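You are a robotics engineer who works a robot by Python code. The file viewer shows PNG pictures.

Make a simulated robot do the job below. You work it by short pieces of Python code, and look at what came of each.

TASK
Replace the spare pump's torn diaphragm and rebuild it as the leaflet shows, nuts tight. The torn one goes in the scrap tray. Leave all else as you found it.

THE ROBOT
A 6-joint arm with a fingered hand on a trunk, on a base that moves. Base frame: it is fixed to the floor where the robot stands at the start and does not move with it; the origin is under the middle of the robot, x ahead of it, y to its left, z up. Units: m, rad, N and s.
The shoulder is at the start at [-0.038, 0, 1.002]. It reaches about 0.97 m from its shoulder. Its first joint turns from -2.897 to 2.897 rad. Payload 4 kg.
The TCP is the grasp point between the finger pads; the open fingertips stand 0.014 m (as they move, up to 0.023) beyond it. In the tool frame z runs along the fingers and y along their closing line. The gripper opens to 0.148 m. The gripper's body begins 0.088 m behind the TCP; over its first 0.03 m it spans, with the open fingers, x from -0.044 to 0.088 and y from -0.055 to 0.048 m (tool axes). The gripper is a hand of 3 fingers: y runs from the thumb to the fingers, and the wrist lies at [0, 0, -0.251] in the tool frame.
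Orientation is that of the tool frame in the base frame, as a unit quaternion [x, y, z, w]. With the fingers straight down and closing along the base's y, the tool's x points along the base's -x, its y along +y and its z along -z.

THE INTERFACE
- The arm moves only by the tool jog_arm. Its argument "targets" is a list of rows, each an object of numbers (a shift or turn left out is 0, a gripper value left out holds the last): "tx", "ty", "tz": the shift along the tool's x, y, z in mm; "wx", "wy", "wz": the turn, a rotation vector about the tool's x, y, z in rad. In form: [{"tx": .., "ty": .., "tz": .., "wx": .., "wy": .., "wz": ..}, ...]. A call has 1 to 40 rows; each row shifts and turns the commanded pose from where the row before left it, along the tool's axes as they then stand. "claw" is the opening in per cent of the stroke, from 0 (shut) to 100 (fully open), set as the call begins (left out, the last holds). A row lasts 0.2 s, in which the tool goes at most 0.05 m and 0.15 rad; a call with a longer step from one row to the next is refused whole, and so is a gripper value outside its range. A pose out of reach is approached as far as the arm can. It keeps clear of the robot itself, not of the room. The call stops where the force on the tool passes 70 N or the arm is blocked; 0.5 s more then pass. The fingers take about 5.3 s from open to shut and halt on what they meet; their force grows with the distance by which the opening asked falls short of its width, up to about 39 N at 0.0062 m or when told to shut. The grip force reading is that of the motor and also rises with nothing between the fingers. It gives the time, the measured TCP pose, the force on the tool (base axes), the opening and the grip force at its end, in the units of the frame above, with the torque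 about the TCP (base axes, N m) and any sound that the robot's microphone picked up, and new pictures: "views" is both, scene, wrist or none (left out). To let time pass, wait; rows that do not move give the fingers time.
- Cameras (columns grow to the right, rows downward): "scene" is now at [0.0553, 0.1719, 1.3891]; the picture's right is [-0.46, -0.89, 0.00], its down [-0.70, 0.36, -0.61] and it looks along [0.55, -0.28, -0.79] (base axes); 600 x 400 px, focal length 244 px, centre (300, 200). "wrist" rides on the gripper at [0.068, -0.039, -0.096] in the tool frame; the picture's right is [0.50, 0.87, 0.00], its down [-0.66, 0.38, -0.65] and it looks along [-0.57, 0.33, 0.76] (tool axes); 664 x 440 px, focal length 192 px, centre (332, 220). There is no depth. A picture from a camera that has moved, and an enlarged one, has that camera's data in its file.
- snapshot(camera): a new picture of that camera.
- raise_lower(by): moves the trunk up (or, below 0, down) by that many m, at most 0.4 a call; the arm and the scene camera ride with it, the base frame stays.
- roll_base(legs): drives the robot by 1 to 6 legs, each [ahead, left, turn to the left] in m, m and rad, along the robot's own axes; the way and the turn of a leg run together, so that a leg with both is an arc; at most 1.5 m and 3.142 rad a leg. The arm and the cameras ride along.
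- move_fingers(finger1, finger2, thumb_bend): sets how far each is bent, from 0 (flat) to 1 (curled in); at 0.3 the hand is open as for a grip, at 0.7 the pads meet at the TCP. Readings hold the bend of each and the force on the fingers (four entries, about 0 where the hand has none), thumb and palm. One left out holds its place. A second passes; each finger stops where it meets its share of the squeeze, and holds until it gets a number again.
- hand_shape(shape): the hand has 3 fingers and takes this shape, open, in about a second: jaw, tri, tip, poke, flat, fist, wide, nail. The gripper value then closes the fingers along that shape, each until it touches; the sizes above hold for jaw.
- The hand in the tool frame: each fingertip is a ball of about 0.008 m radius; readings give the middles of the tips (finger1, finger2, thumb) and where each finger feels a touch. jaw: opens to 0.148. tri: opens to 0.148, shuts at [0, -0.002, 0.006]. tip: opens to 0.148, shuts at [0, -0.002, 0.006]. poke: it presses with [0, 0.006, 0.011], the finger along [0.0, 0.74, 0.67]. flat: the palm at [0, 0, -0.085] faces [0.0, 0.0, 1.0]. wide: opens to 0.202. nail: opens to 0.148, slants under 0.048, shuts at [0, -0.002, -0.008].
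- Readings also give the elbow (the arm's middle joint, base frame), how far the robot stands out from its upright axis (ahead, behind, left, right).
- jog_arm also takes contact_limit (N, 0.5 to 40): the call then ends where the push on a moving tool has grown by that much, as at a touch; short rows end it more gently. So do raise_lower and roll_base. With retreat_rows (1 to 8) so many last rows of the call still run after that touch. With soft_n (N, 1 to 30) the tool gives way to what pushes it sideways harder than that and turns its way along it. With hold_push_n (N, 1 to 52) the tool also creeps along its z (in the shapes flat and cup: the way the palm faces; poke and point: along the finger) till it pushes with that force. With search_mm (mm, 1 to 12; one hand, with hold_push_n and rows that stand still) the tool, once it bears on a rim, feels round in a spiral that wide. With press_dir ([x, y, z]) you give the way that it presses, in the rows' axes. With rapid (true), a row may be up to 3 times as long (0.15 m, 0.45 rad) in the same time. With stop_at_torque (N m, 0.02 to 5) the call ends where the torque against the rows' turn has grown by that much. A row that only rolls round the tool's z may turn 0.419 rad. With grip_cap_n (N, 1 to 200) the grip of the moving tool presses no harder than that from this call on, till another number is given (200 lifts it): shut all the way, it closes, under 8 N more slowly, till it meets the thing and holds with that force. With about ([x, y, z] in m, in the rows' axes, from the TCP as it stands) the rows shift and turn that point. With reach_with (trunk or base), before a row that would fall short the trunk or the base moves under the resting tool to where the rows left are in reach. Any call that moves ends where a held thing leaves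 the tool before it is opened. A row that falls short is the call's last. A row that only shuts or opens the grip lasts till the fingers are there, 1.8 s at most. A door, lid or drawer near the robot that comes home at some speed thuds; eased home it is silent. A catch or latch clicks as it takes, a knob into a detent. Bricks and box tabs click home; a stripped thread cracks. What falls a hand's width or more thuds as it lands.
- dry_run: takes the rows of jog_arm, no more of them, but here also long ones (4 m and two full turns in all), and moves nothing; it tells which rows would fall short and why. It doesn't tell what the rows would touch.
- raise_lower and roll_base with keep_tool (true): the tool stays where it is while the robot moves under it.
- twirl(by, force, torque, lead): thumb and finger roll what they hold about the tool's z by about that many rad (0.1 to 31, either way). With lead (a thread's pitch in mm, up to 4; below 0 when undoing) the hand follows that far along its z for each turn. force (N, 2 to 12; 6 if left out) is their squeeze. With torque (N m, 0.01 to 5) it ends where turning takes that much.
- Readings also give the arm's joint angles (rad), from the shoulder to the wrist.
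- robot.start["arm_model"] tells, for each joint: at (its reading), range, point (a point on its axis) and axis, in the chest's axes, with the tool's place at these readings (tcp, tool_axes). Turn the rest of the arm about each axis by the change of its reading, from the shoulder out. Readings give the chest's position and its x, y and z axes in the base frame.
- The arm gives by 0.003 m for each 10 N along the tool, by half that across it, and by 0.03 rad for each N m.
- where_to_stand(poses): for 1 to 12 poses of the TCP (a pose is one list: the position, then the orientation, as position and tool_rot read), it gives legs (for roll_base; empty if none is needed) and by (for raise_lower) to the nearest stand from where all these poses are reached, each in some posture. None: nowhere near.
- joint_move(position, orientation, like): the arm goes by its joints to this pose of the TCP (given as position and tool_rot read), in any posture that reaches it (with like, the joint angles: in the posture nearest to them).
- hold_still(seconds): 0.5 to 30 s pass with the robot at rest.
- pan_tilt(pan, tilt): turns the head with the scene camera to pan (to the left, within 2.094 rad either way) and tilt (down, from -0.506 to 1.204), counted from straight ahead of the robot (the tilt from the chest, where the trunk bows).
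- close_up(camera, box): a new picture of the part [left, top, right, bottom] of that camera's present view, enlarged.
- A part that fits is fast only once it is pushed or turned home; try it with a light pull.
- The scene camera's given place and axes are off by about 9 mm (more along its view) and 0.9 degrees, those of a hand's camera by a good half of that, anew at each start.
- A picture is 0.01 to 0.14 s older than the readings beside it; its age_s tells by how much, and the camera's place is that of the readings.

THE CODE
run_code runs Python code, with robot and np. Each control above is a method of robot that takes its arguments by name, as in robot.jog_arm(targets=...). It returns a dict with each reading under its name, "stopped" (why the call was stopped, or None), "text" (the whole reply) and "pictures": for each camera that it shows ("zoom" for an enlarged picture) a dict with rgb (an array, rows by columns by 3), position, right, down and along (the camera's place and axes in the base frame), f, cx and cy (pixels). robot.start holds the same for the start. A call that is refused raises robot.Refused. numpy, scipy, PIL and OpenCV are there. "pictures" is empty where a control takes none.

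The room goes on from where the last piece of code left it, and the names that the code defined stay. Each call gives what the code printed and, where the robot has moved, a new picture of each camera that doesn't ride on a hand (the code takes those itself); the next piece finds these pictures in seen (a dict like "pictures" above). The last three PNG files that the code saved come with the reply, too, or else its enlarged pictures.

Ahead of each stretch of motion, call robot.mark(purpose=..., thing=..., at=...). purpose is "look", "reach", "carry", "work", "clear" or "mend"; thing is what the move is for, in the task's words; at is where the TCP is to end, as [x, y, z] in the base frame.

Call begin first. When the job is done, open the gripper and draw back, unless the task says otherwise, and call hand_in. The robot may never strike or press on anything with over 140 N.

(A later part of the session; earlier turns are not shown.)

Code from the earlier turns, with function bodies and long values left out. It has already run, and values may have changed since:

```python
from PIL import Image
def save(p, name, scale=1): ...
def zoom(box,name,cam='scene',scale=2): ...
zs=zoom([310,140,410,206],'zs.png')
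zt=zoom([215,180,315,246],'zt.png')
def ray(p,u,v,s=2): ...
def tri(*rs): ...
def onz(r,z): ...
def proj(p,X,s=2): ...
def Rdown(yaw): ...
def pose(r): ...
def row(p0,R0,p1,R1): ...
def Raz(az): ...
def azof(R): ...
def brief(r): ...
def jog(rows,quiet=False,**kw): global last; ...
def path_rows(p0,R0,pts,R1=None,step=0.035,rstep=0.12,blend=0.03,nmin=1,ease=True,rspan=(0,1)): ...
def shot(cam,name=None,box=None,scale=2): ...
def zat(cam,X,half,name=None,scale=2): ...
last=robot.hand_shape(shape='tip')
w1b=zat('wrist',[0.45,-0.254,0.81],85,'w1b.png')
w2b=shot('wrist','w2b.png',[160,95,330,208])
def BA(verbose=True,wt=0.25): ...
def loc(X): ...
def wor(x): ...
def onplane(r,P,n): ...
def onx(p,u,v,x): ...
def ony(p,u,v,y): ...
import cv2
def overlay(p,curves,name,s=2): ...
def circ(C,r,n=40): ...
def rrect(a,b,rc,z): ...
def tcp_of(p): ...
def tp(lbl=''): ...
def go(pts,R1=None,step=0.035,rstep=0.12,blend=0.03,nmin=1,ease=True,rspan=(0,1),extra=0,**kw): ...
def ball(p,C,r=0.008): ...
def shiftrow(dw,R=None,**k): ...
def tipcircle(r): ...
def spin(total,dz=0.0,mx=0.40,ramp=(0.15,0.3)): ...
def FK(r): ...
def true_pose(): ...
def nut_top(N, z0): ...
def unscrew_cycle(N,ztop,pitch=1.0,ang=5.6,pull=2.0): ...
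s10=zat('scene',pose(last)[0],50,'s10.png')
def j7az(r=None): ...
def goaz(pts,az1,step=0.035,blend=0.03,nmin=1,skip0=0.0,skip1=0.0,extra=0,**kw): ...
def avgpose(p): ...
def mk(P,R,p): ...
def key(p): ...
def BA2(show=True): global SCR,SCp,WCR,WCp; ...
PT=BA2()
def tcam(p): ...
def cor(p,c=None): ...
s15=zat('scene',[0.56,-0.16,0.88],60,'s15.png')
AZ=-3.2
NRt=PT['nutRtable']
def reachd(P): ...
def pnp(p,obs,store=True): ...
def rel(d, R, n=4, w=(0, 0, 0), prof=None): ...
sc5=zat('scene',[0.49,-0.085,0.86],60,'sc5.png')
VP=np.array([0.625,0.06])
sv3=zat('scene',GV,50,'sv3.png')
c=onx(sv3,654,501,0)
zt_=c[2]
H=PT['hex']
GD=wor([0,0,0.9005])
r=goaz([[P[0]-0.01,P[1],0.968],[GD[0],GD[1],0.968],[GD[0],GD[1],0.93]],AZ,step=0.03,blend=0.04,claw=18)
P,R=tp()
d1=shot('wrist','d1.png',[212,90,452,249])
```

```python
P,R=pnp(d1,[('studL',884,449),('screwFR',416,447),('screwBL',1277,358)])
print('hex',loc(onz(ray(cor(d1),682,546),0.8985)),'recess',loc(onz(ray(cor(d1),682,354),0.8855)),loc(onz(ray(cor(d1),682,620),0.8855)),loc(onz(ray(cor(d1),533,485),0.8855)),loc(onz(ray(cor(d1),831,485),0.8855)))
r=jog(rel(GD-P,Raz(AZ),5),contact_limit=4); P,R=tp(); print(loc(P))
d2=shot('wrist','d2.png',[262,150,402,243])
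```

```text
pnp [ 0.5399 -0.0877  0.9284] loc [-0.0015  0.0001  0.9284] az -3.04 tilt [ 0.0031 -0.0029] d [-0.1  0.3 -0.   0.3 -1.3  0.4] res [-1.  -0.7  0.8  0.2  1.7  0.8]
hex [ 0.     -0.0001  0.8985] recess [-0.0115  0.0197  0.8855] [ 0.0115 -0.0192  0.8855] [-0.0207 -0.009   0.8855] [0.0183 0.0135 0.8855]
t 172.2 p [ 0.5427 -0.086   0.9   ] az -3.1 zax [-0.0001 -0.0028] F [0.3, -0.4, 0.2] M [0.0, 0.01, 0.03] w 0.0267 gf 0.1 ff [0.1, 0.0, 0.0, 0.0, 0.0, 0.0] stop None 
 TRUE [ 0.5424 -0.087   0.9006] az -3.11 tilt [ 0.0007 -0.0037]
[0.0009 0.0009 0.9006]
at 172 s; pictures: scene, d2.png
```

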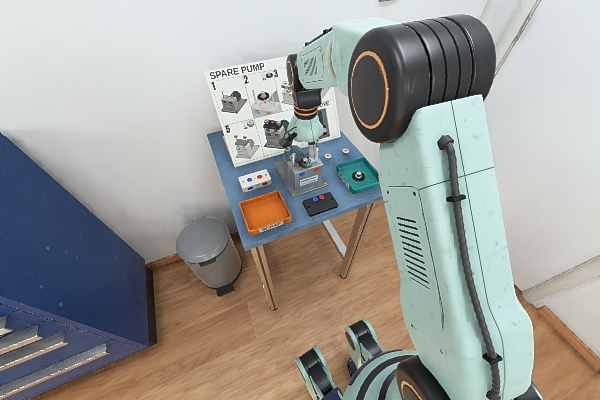

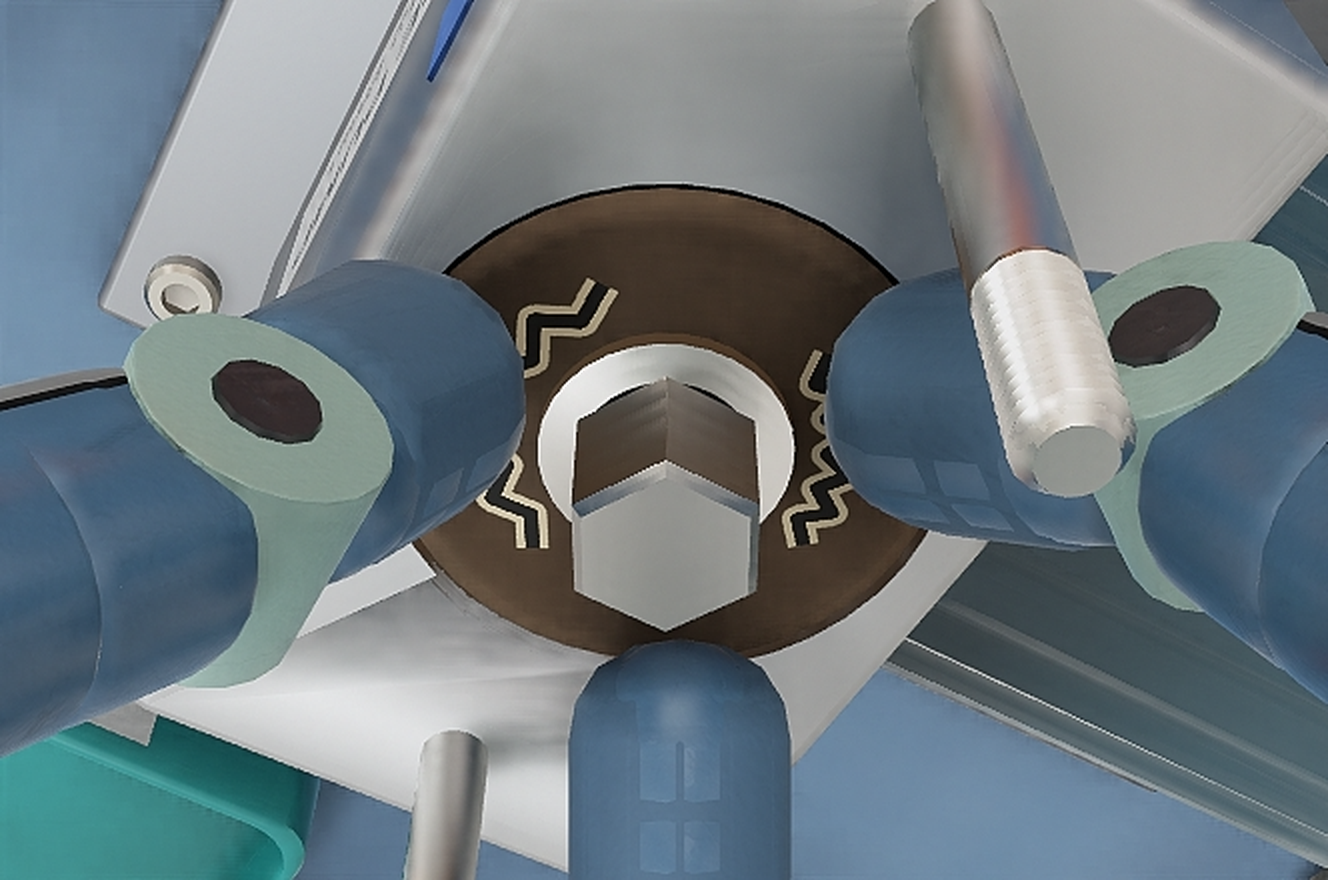

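```python
r=jog([{},{}],claw=0,grip_cap_n=9); tp(); print(r['fingertips'],r.get('touch'))
d3=shot('wrist','d3.png',[262,150,402,243])
SCRAP=np.array([0.478,0.077])
if min(r['finger forces'][0],r['finger forces'][1],r['finger forces'][4])>2:
    robot.mark(purpose='carry',thing='torn diaphragm',at=[SCRAP[0],SCRAP[1],0.823])
    r=jog(rel([0,0,0.012],Raz(AZ),3),contact_limit=6); tp(); print(r['fingertips'],r.get('touch'))
d4=shot('wrist','d4.png',[262,150,402,243]); sd4=zat('scene',GD,50,'sd4.png')
```

```text
t 173.5 p [ 0.5424 -0.086   0.8996] az -3.1 zax [-0.0001 -0.0028] F [0.0, -0.4, 0.4] M [-0.01, 0.03, -0.02] w 0.0084 gf 6.9 ff [5.7, 6.1, 0.0, 0.0, 7.0, 0.1] stop None 
 TRUE [ 0.542  -0.087   0.9002] az -3.12 tilt [ 0.0007 -0.0038]
[[0.0094, 0.0058, 0.0056], [-0.0114, 0.0077, 0.006], [-0.0001, -0.012, 0.0054]] [[0.0056, 0.0033, 0.0058], [-0.0057, 0.0036, 0.006], [0.0, -0.0064, 0.0064]]
t 174.7 p [ 0.5424 -0.0877  0.9133] az -3.1 zax [ 0.0013 -0.0043] F [0.3, -0.6, 1.1] M [0.0, -0.01, -0.01] w 0.0086 gf 8.8 ff [6.8, 7.4, 0.1, 0.1, 7.7, 0.0] stop None 
 TRUE [ 0.5427 -0.0876  0.9127] az -3.05 tilt [ 0.0007 -0.0032]
[[0.0105, 0.0062, 0.0042], [-0.0114, 0.0071, 0.0048], [-0.0001, -0.012, 0.0054]] [[0.005, 0.0023, 0.0062], [-0.0055, 0.0043, 0.0044], [0.0002, -0.006, 0.0065]]
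at 175 s; pictures: scene, d3.png, d4.png, sd4.png
```

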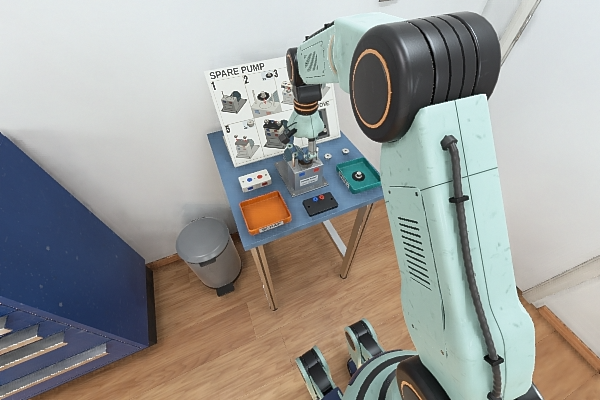

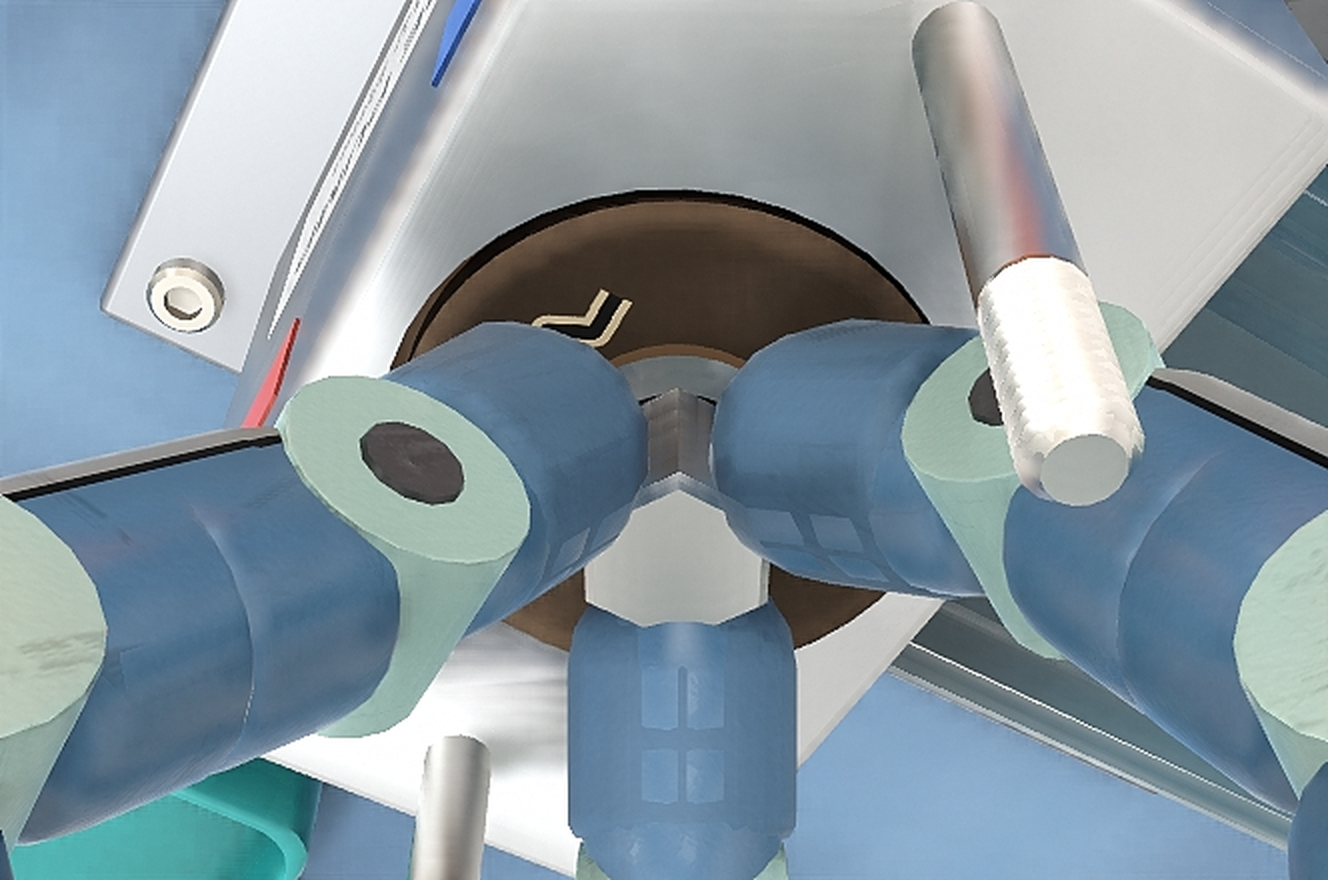

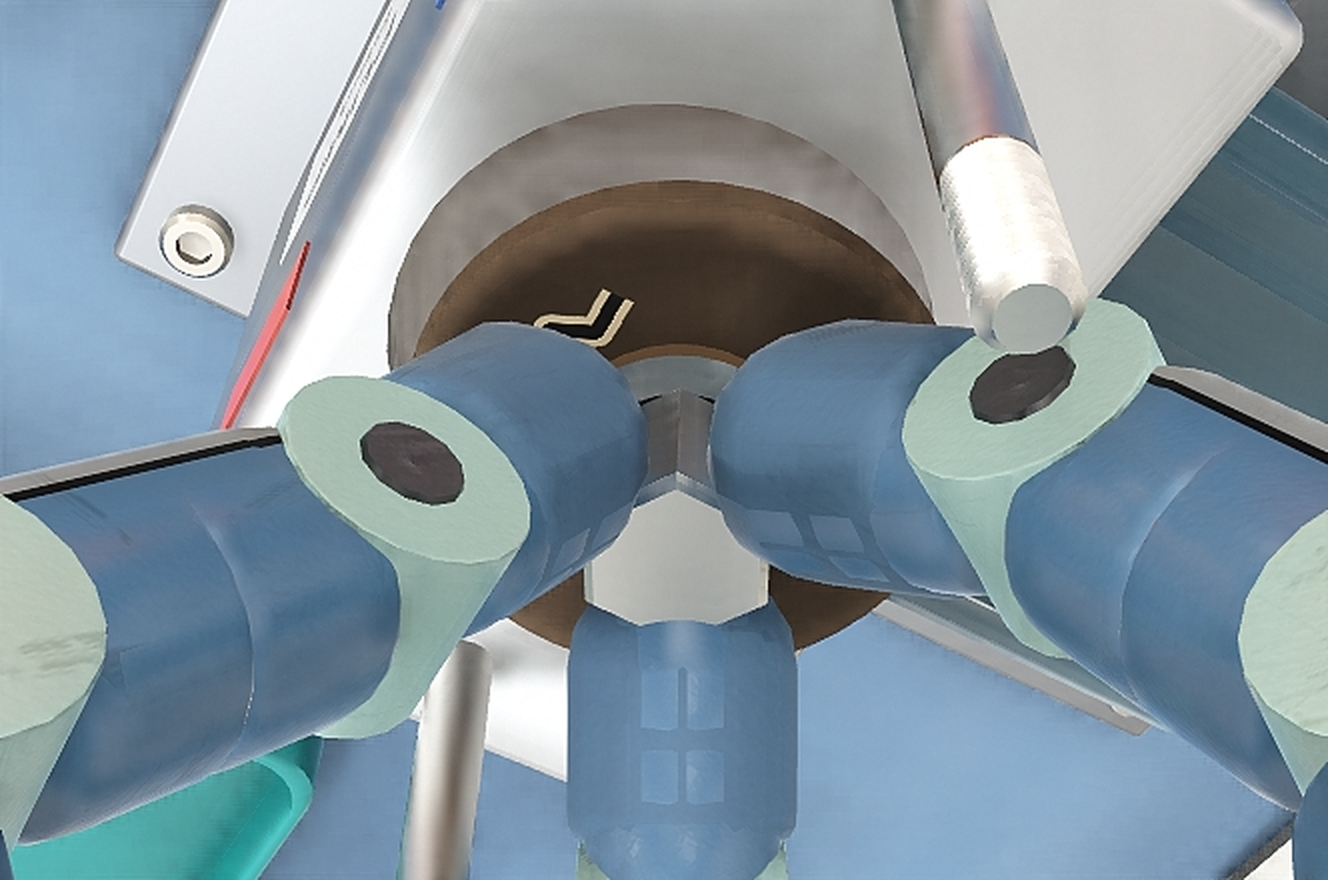

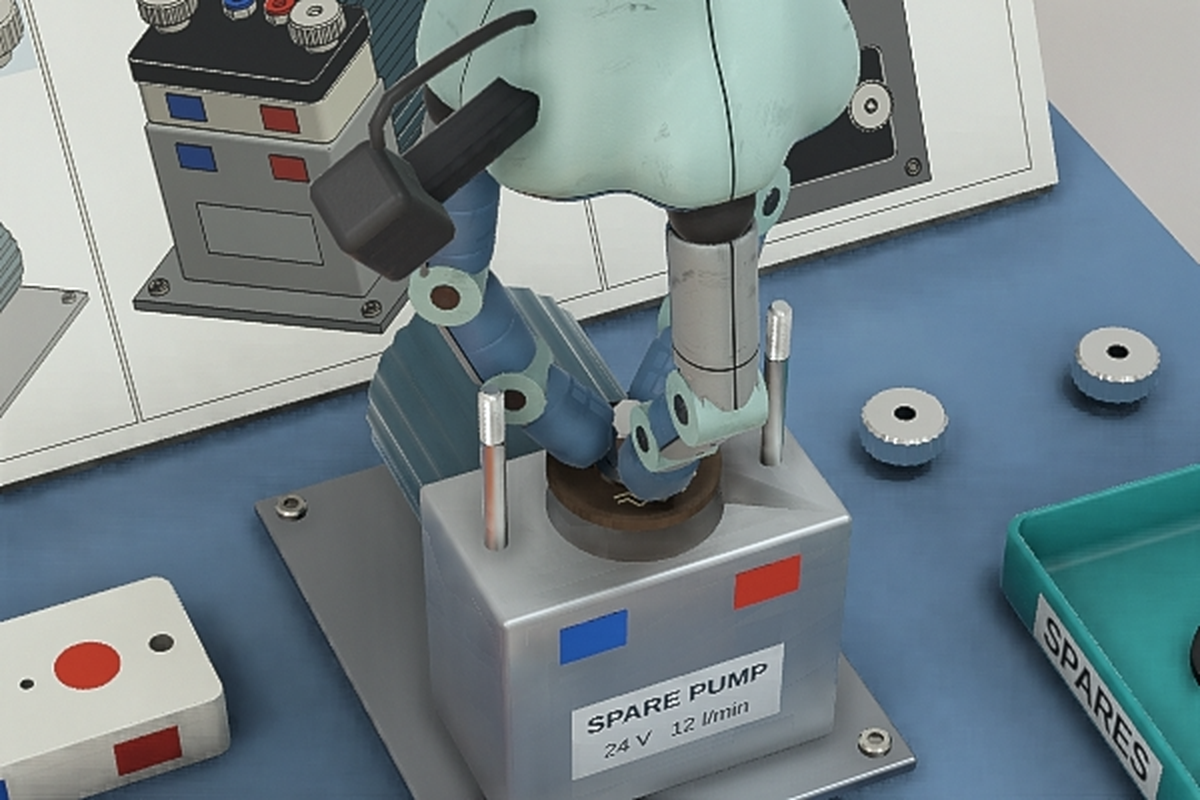

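```python
P,R=true_pose()
r=goaz([[P[0],P[1],0.975],[SCRAP[0],SCRAP[1],0.97],[SCRAP[0],SCRAP[1],0.831]],AZ,step=0.035,blend=0.028); tp()
if 'out of reach' not in r['text'] and not r['stopped']:
    r=jog([dict(tz=2.5)]*2+[dict(tz=1.2)]*7,contact_limit=2.5); P,R=tp(); print(r['fingertips'],r.get('touch'))
    if r['stopped']:
        robot.mark(purpose='clear',thing='torn diaphragm',at=[float(P[0]),float(P[1]),0.87])
        r=jog([{}],claw=18); tp(); print(r['fingertips'])
d5=shot('wrist','d5.png',[182,90,482,289]); sd5=zat('scene',[0.48,0.03,0.83],60,'sd5.png')
```

```text
t 177.9 p [0.4781 0.0781 0.8324] az -3.6 zax [ 0.0013 -0.0043] F [-0.5, -0.1, -0.6] M [0.03, -0.05, -0.03] w 0.0095 gf 9.1 ff [7.8, 8.0, 0.0, 0.1, 8.7, 0.0] stop None 
 TRUE [0.478  0.0776 0.8322] az -3.55 tilt [ 0.0015 -0.0032]
t 179.8 p [0.4789 0.077  0.8242] az -3.6 zax [ 0.0013 -0.0043] F [-0.3, 0.3, 0.4] M [0.02, 0.04, 0.0] w 0.0096 gf 8.8 ff [8.1, 8.2, 0.0, 0.1, 9.0, 0.1] stop stopped in row 7: the force on the tool changed by as much as was asked; the commanded pose now lies on the row's line, as far along as the tool got 
 TRUE [0.4784 0.0775 0.8243] az -3.51 tilt [ 0.0014 -0.0026]
[[0.0105, 0.0062, 0.0042], [-0.0114, 0.0071, 0.0048], [0.0, -0.0109, 0.0066]] [[0.0051, 0.0024, 0.0047], [-0.006, 0.0038, 0.0047], [-0.0003, -0.0068, 0.0052]]
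t 181.0 p [0.4788 0.0769 0.824 ] az -3.6 zax [ 0.0013 -0.0043] F [0.1, 0.0, -0.1] M [0.02, -0.01, 0.0] w 0.0277 gf 0.0 ff [0.0, 0.0, 0.1, 0.0, 0.0, 0.0] stop None 
 TRUE [0.4781 0.0774 0.824 ] az -3.51 tilt [ 0.0009 -0.0027]
[[0.0185, 0.0098, 0.0056], [-0.0174, 0.0103, 0.006], [-0.0002, -0.022, 0.0053]]
at 181 s; pictures: scene, d5.png, sd5.png
```

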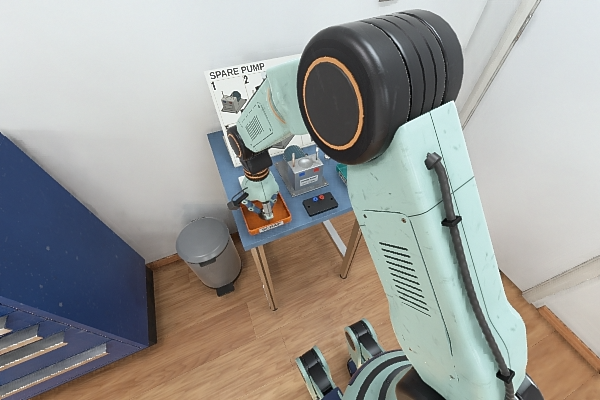

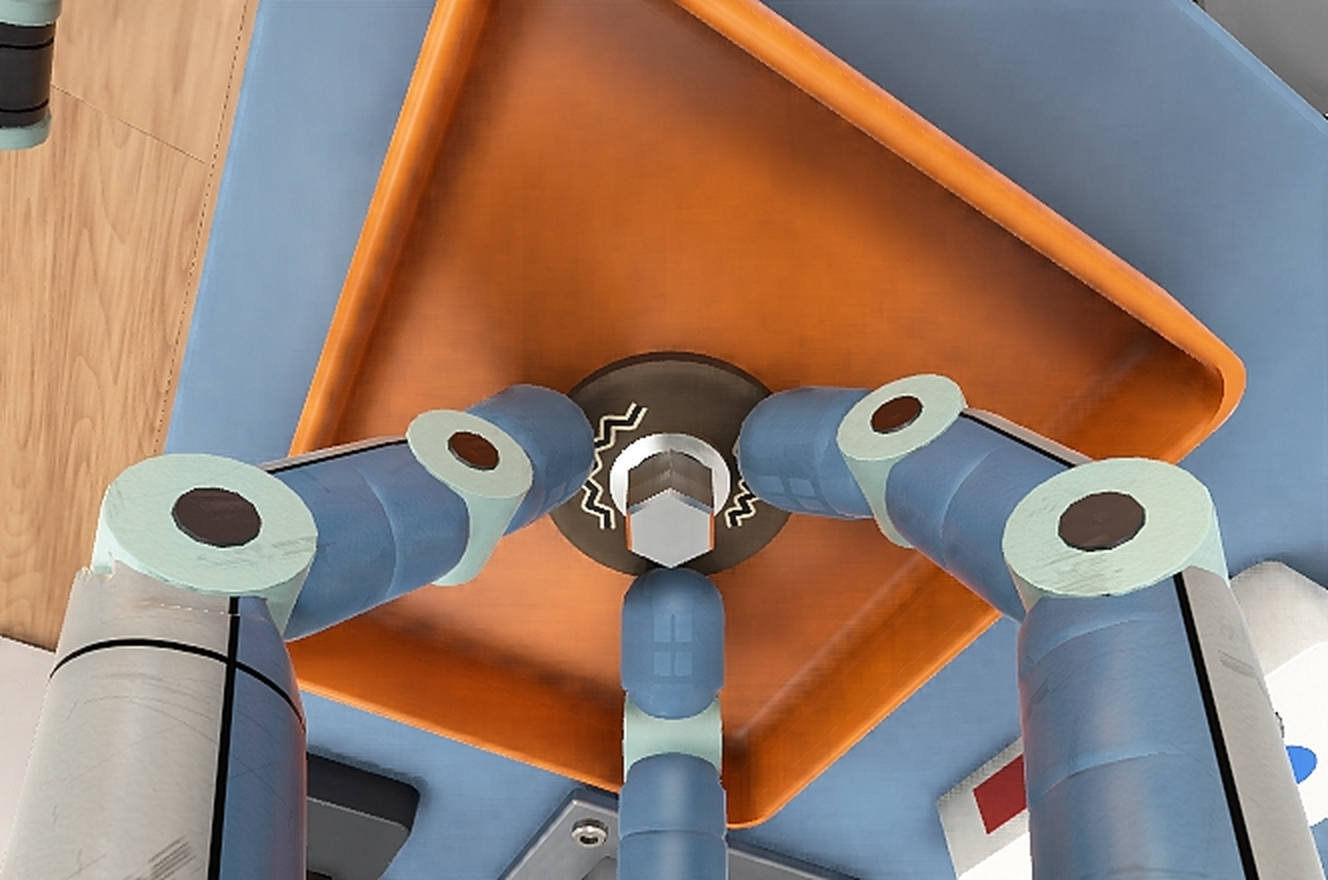

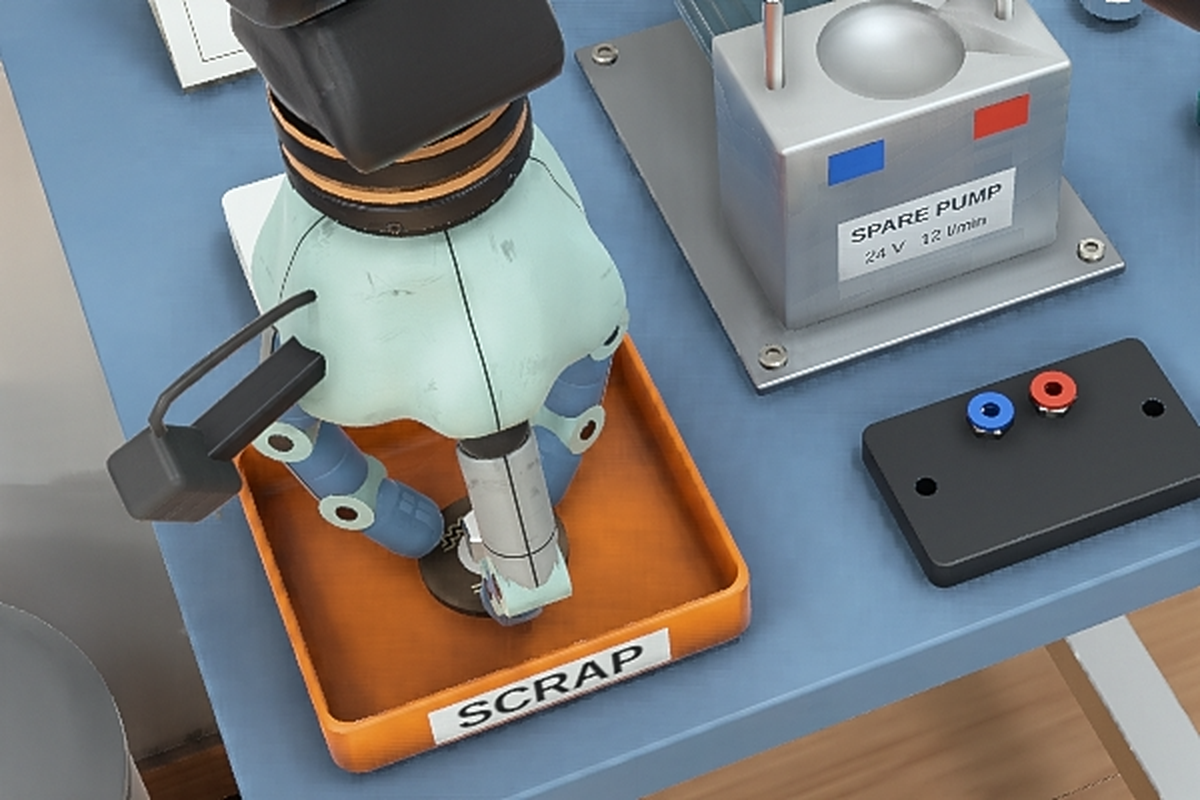

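```python
seat=zat('scene',GD,50,'seat.png')
H=PT['hex']
robot.mark(purpose='reach',thing='new diaphragm',at=[float(H[0]),float(H[1]),0.8235])
P,R=true_pose()
r=goaz([[P[0],P[1],0.875],[0.443,0.0,0.88],[0.443,-0.17,0.88],[H[0],H[1],0.875],[H[0],H[1],0.84]],AZ,step=0.04,blend=0.028); P,R=tp()
e1=shot('wrist','e1.png',[262,140,402,233]); se1=zat('scene',H,50,'se1.png')
```

```text
t 184.3 p [ 0.4836 -0.2548  0.8375] az -3.1 zax [ 0.0014 -0.0015] F [0.0, 0.2, 0.0] M [0.03, 0.0, -0.02] w 0.0274 gf 0.1 ff [0.0, 0.0, 0.0, 0.0, 0.1, 0.0] stop None 
 TRUE [ 0.483  -0.2551  0.8377] az -3.04 tilt [ 0.0001 -0.0012]
at 184 s; pictures: scene, seat.png, e1.png, se1.png
```

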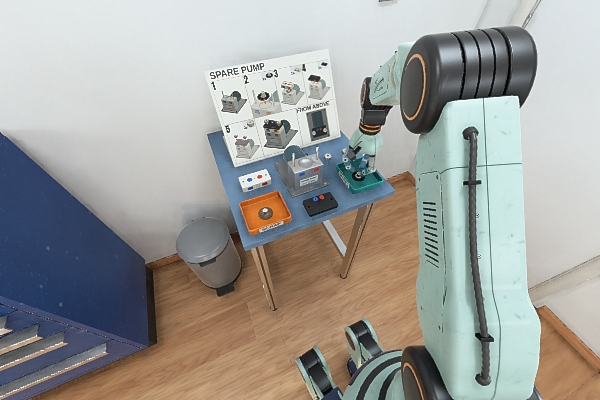

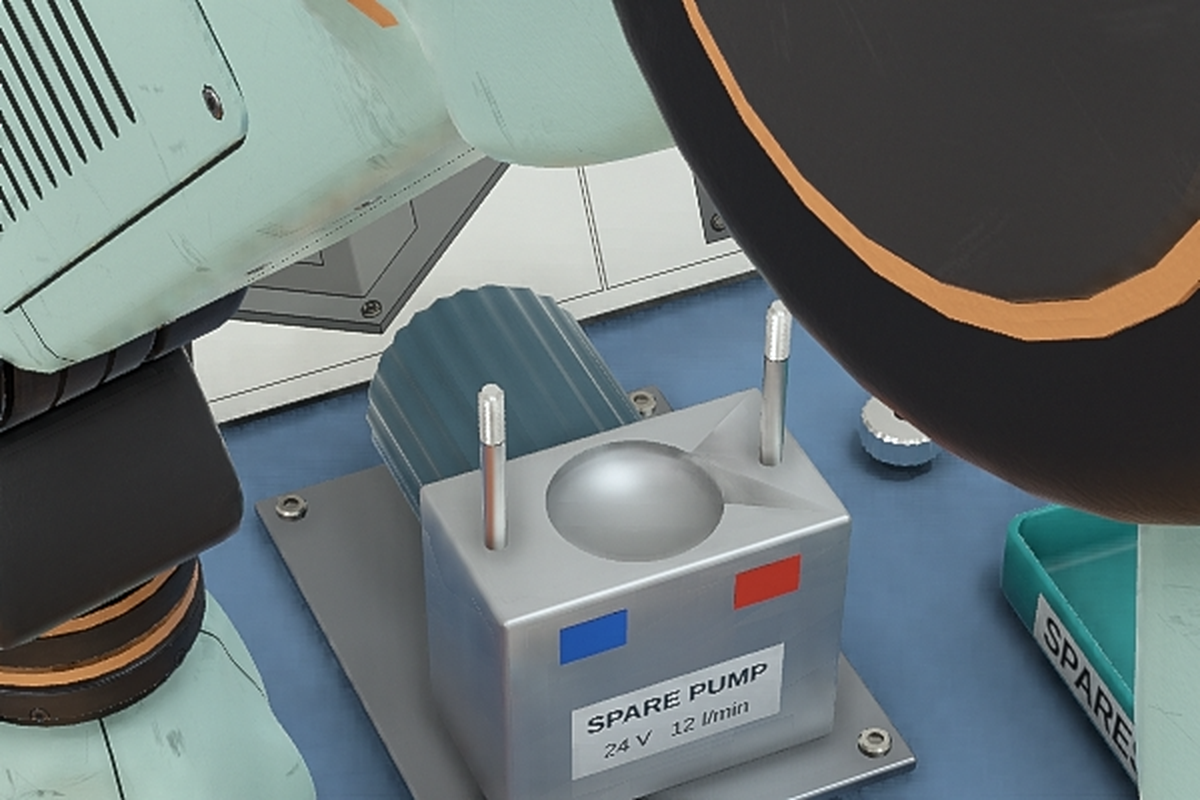

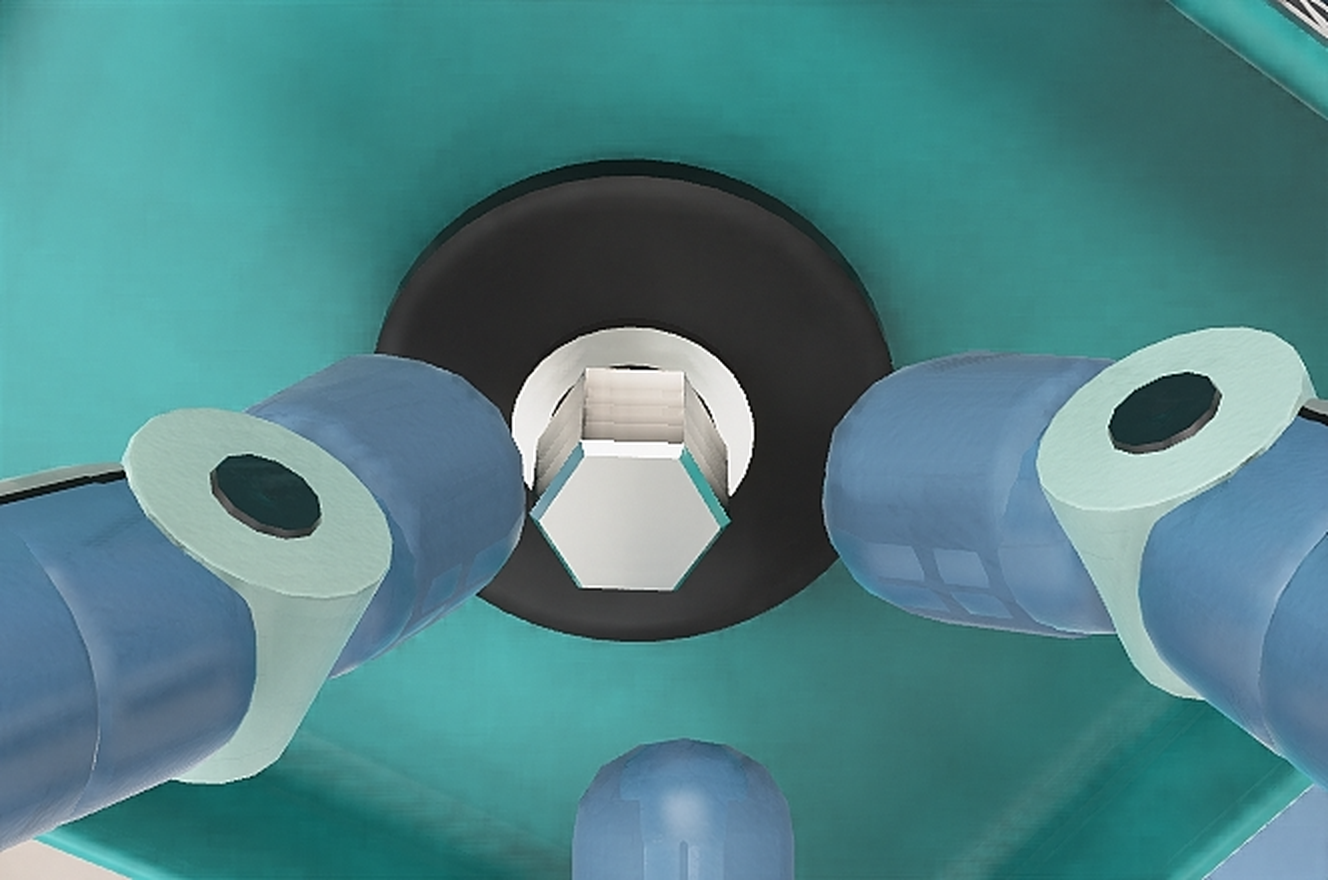

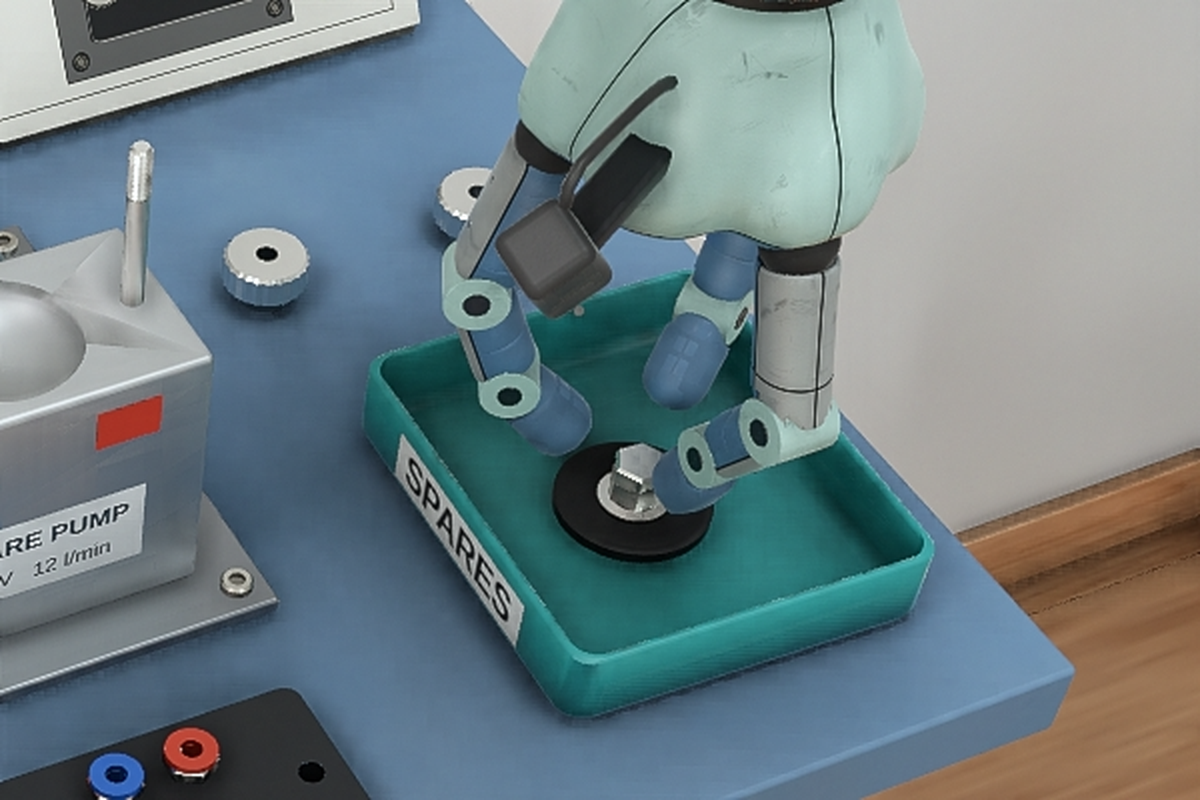

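```python
print(e1['age_s'],proj(cor(e1),H),proj(cor(se1),H),tri(ray(cor(e1),631,524),ray(cor(se1),637,460)))
print(onz(ray(tcam(e1),631,524),0.8377-0.8215))
P,R=true_pose(); print([proj(cor(se1),P+R.apply(t)) for t in last['fingertips']])
e1b=shot('wrist','e1b.png',[262,140,402,233]); print(e1b['position'],e1['position'],e1b['age_s'])
overlay(se1,[ball(se1,P+R.apply(t)) for t in last['fingertips']]+[circ(H,0.008),circ(PT['screwFR'],0.004),circ(NRt,0.0125)],'o1.png')
```

```text
0.035 [680.9793 542.2364] [634.2672 452.1481] (array([ 0.4782, -0.253 ,  0.8237]), [0.8, 0.8])
[-0.0003 -0.0043  0.0162]
[array([563.5473, 419.3805]), array([674.7546, 381.6067]), array([687.3206, 474.4986])]
[ 0.4463 -0.1862  0.9348] [ 0.4463 -0.1862  0.9348] 0.035
at 184 s; pictures: e1b.png, o1.png
```

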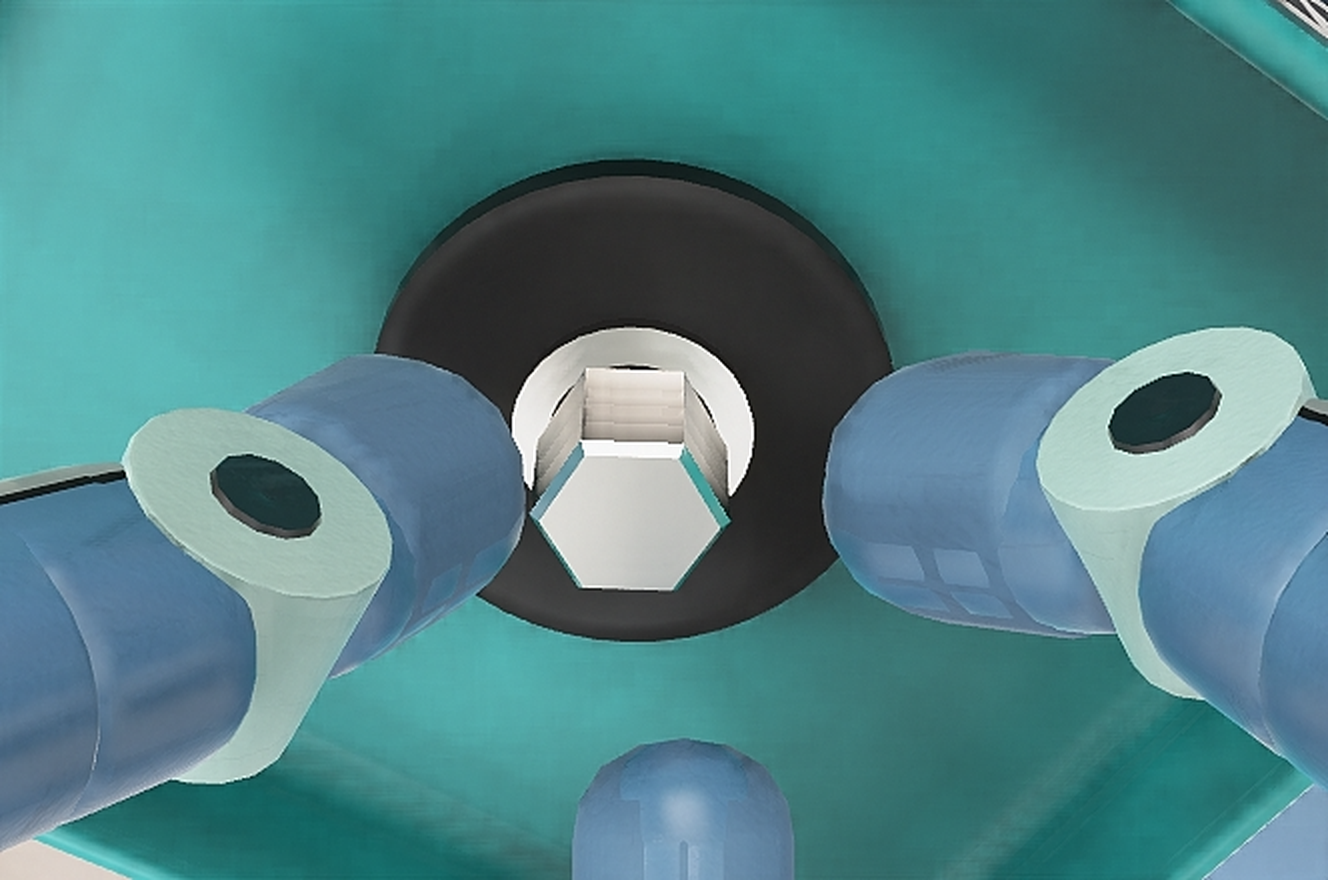

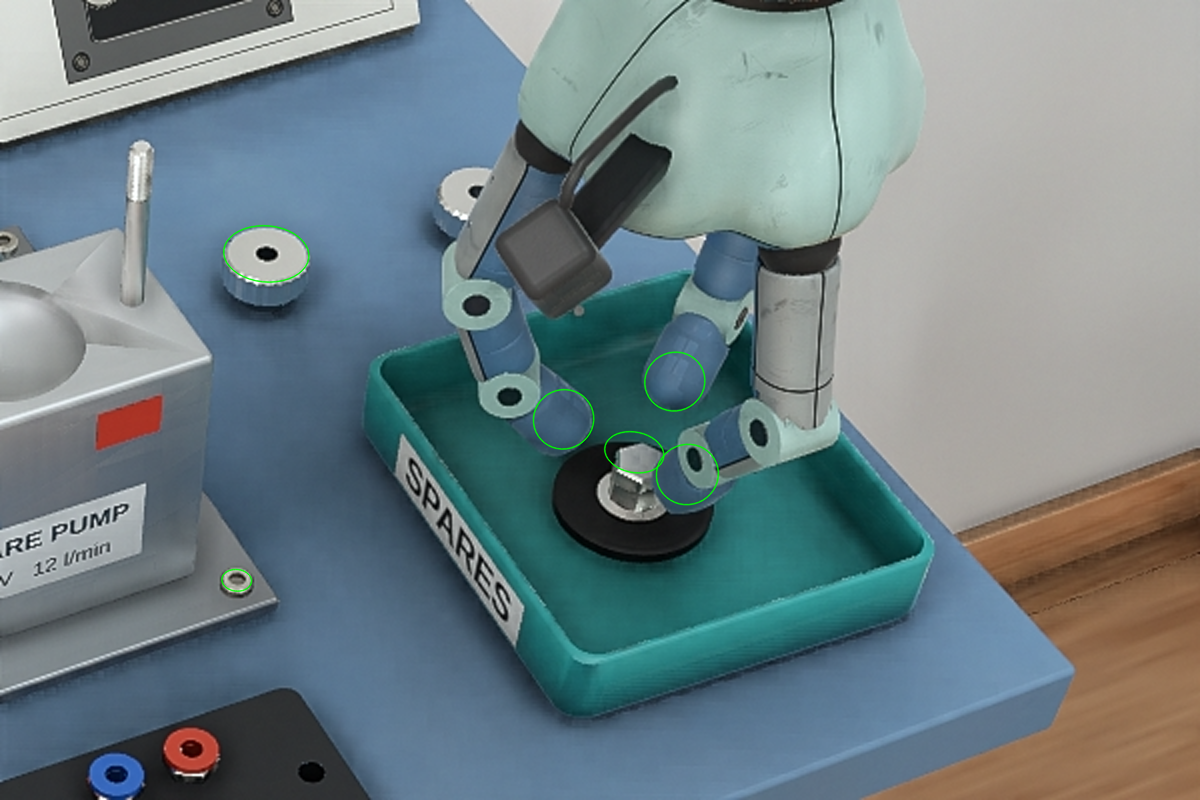

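```python
def crop(p,X,h=70,sc=3):
    c=proj(cor(p),X,1); k=p['f']/1467.2; M=np.array([[sc/k,0,h*sc-c[0]*sc/k],[0,sc/k,h*sc-c[1]*sc/k]])
    im=cv2.warpAffine(np.ascontiguousarray(p['rgb']).astype(np.uint8),M,(2*h*sc,2*h*sc),flags=cv2.INTER_CUBIC)
    cv2.drawMarker(im,(h*sc,h*sc),(255,0,0),cv2.MARKER_CROSS,14,1); return im
ims=[crop(p,PT['sp_lab2'],50) for p in (zs,s10,s15,sc5,seat,se1)]
Image.fromarray(np.vstack([np.hstack(ims[:3]),np.hstack(ims[3:])])).save('cmp.png')
print(onz(ray(cor(se1),401,434),0.820)-PT['sp_lab2'],onz(ray(cor(se1),525,607),0.820)-PT['sp_lab1'])
```

```text
[-0.0031 -0.0007  0.0001] [-0.0025  0.0005 -0.0003]
at 184 s; pictures: cmp.png
```

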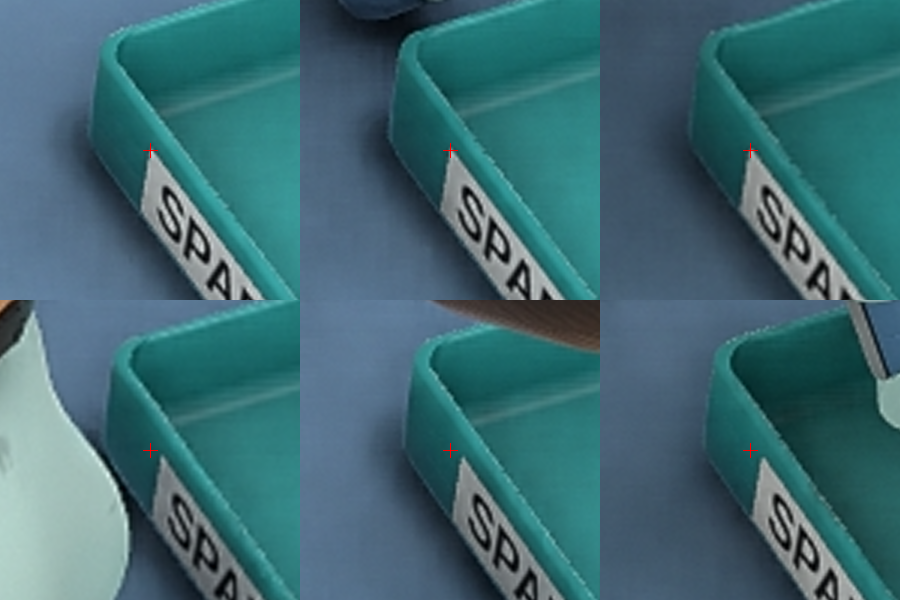

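```python
r=jog([dict(tx=0,ty=-2.5,tz=2),dict(ty=-1.8,tz=4.5),dict(tz=4.5),dict(tz=2.7)],contact_limit=4); P,R=tp()
e2=shot('wrist','e2.png',[262,150,402,243])
if not r['stopped']:
    r=jog([{},{}],claw=0,grip_cap_n=10); tp(); print(r['fingertips'],r.get('touch'))
e3=shot('wrist','e3.png',[262,150,402,243])
```

```text
t 185.5 p [ 0.4779 -0.255   0.8248] az -3.1 zax [ 0.0014 -0.0015] F [0.0, -0.1, 1.2] M [-0.02, 0.0, -0.02] w 0.0274 gf 0.0 ff [0.0, 0.0, 0.1, 0.0, 0.0, 0.1] stop None 
 TRUE [ 0.479  -0.2545  0.8252] az -3.06 tilt [-0.0004 -0.0008]
t 187.0 p [ 0.478  -0.255   0.8248] az -3.1 zax [-0.0001 -0.0028] F [0.6, 0.2, 0.2] M [0.04, 0.03, -0.02] w 0.0111 gf 6.6 ff [5.4, 5.9, 0.0, 0.0, 5.9, 0.0] stop None 
 TRUE [ 0.4791 -0.2545  0.8252] az -3.06 tilt [-0.0007 -0.0013]
[[0.0101, 0.0072, 0.0063], [-0.0126, 0.0059, 0.0049], [0.0002, -0.0122, 0.0049]] [[0.005, 0.0057, 0.0056], [-0.0079, 0.0035, 0.0051], [0.0014, -0.0059, 0.0055]]
at 187 s; pictures: scene, e2.png, e3.png
```

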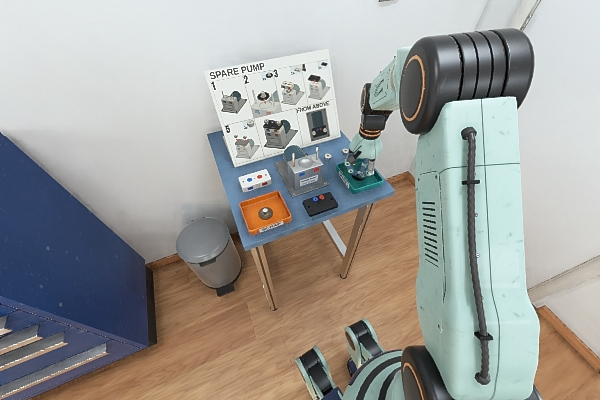

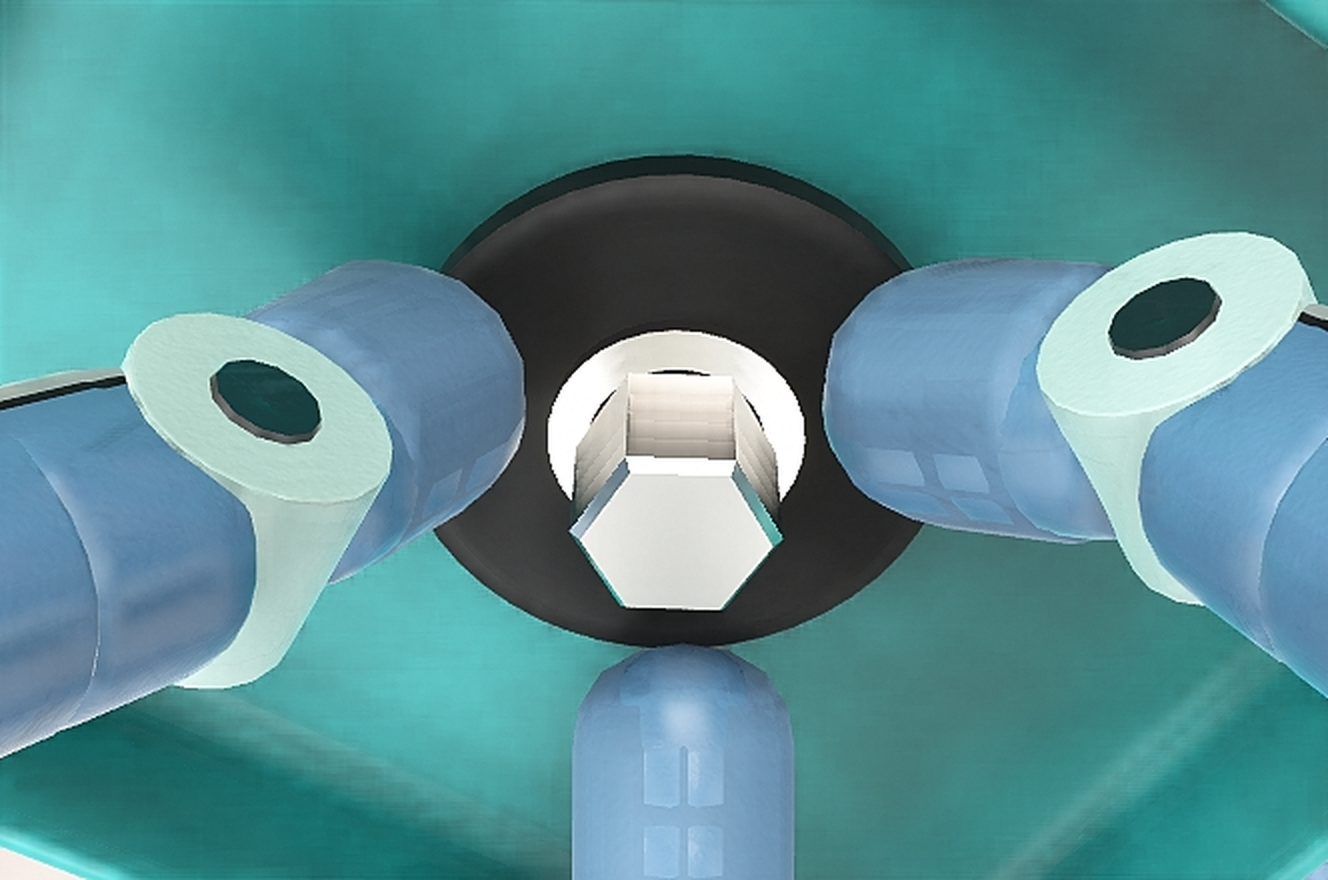

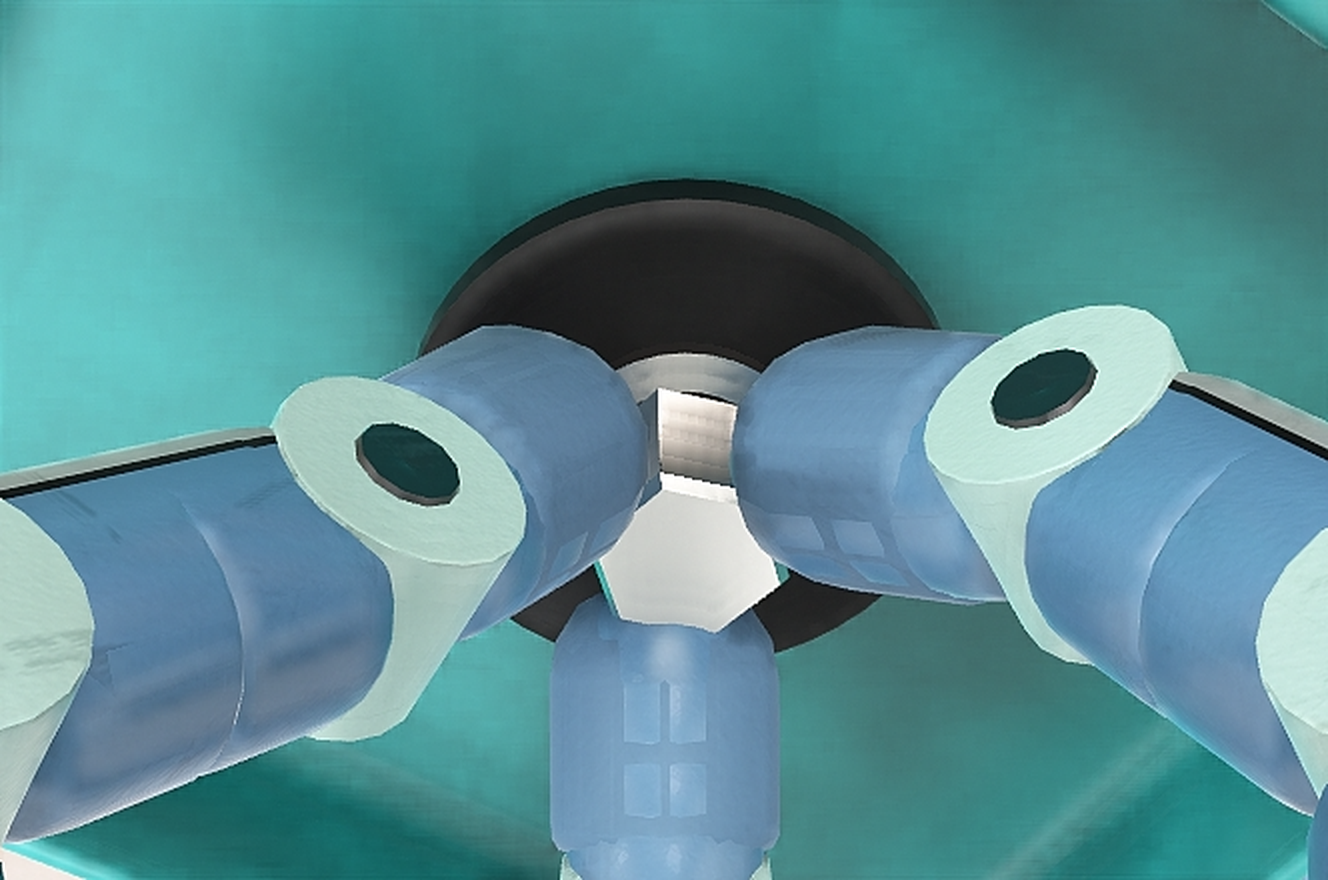

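```python
robot.mark(purpose='carry',thing='new diaphragm',at=[float(x) for x in GD])
P,R=true_pose(); T=wor([0.0003,0.0006,0])
r=goaz([[P[0],P[1],0.975],[T[0],T[1],0.978],[T[0],T[1],0.9125]],AZ,step=0.033,blend=0.028); P,R=tp(); print(loc(P),r['fingertips'])
e4=shot('wrist','e4.png',[262,150,402,243]); e4w=shot('wrist','e4w.png',[202,90,462,262]); se4=zat('scene',GD,50,'se4.png')
```

```text
t 190.6 p [ 0.5394 -0.0883  0.9137] az -3.1 zax [-0.0001 -0.0028] F [-0.1, 0.0, 0.2] M [0.01, -0.05, -0.02] w 0.0111 gf 7.1 ff [5.9, 5.6, 0.1, 0.0, 6.0, 0.0] stop None 
 TRUE [ 0.5396 -0.088   0.9135] az -3.05 tilt [-0.0002 -0.0016]
[-0.0018 -0.0003  0.9135] [[0.0119, 0.0064, 0.0065], [-0.0115, 0.008, 0.0048], [0.0001, -0.0122, 0.0057]]
at 191 s; pictures: scene, e4.png, e4w.png, se4.png
```

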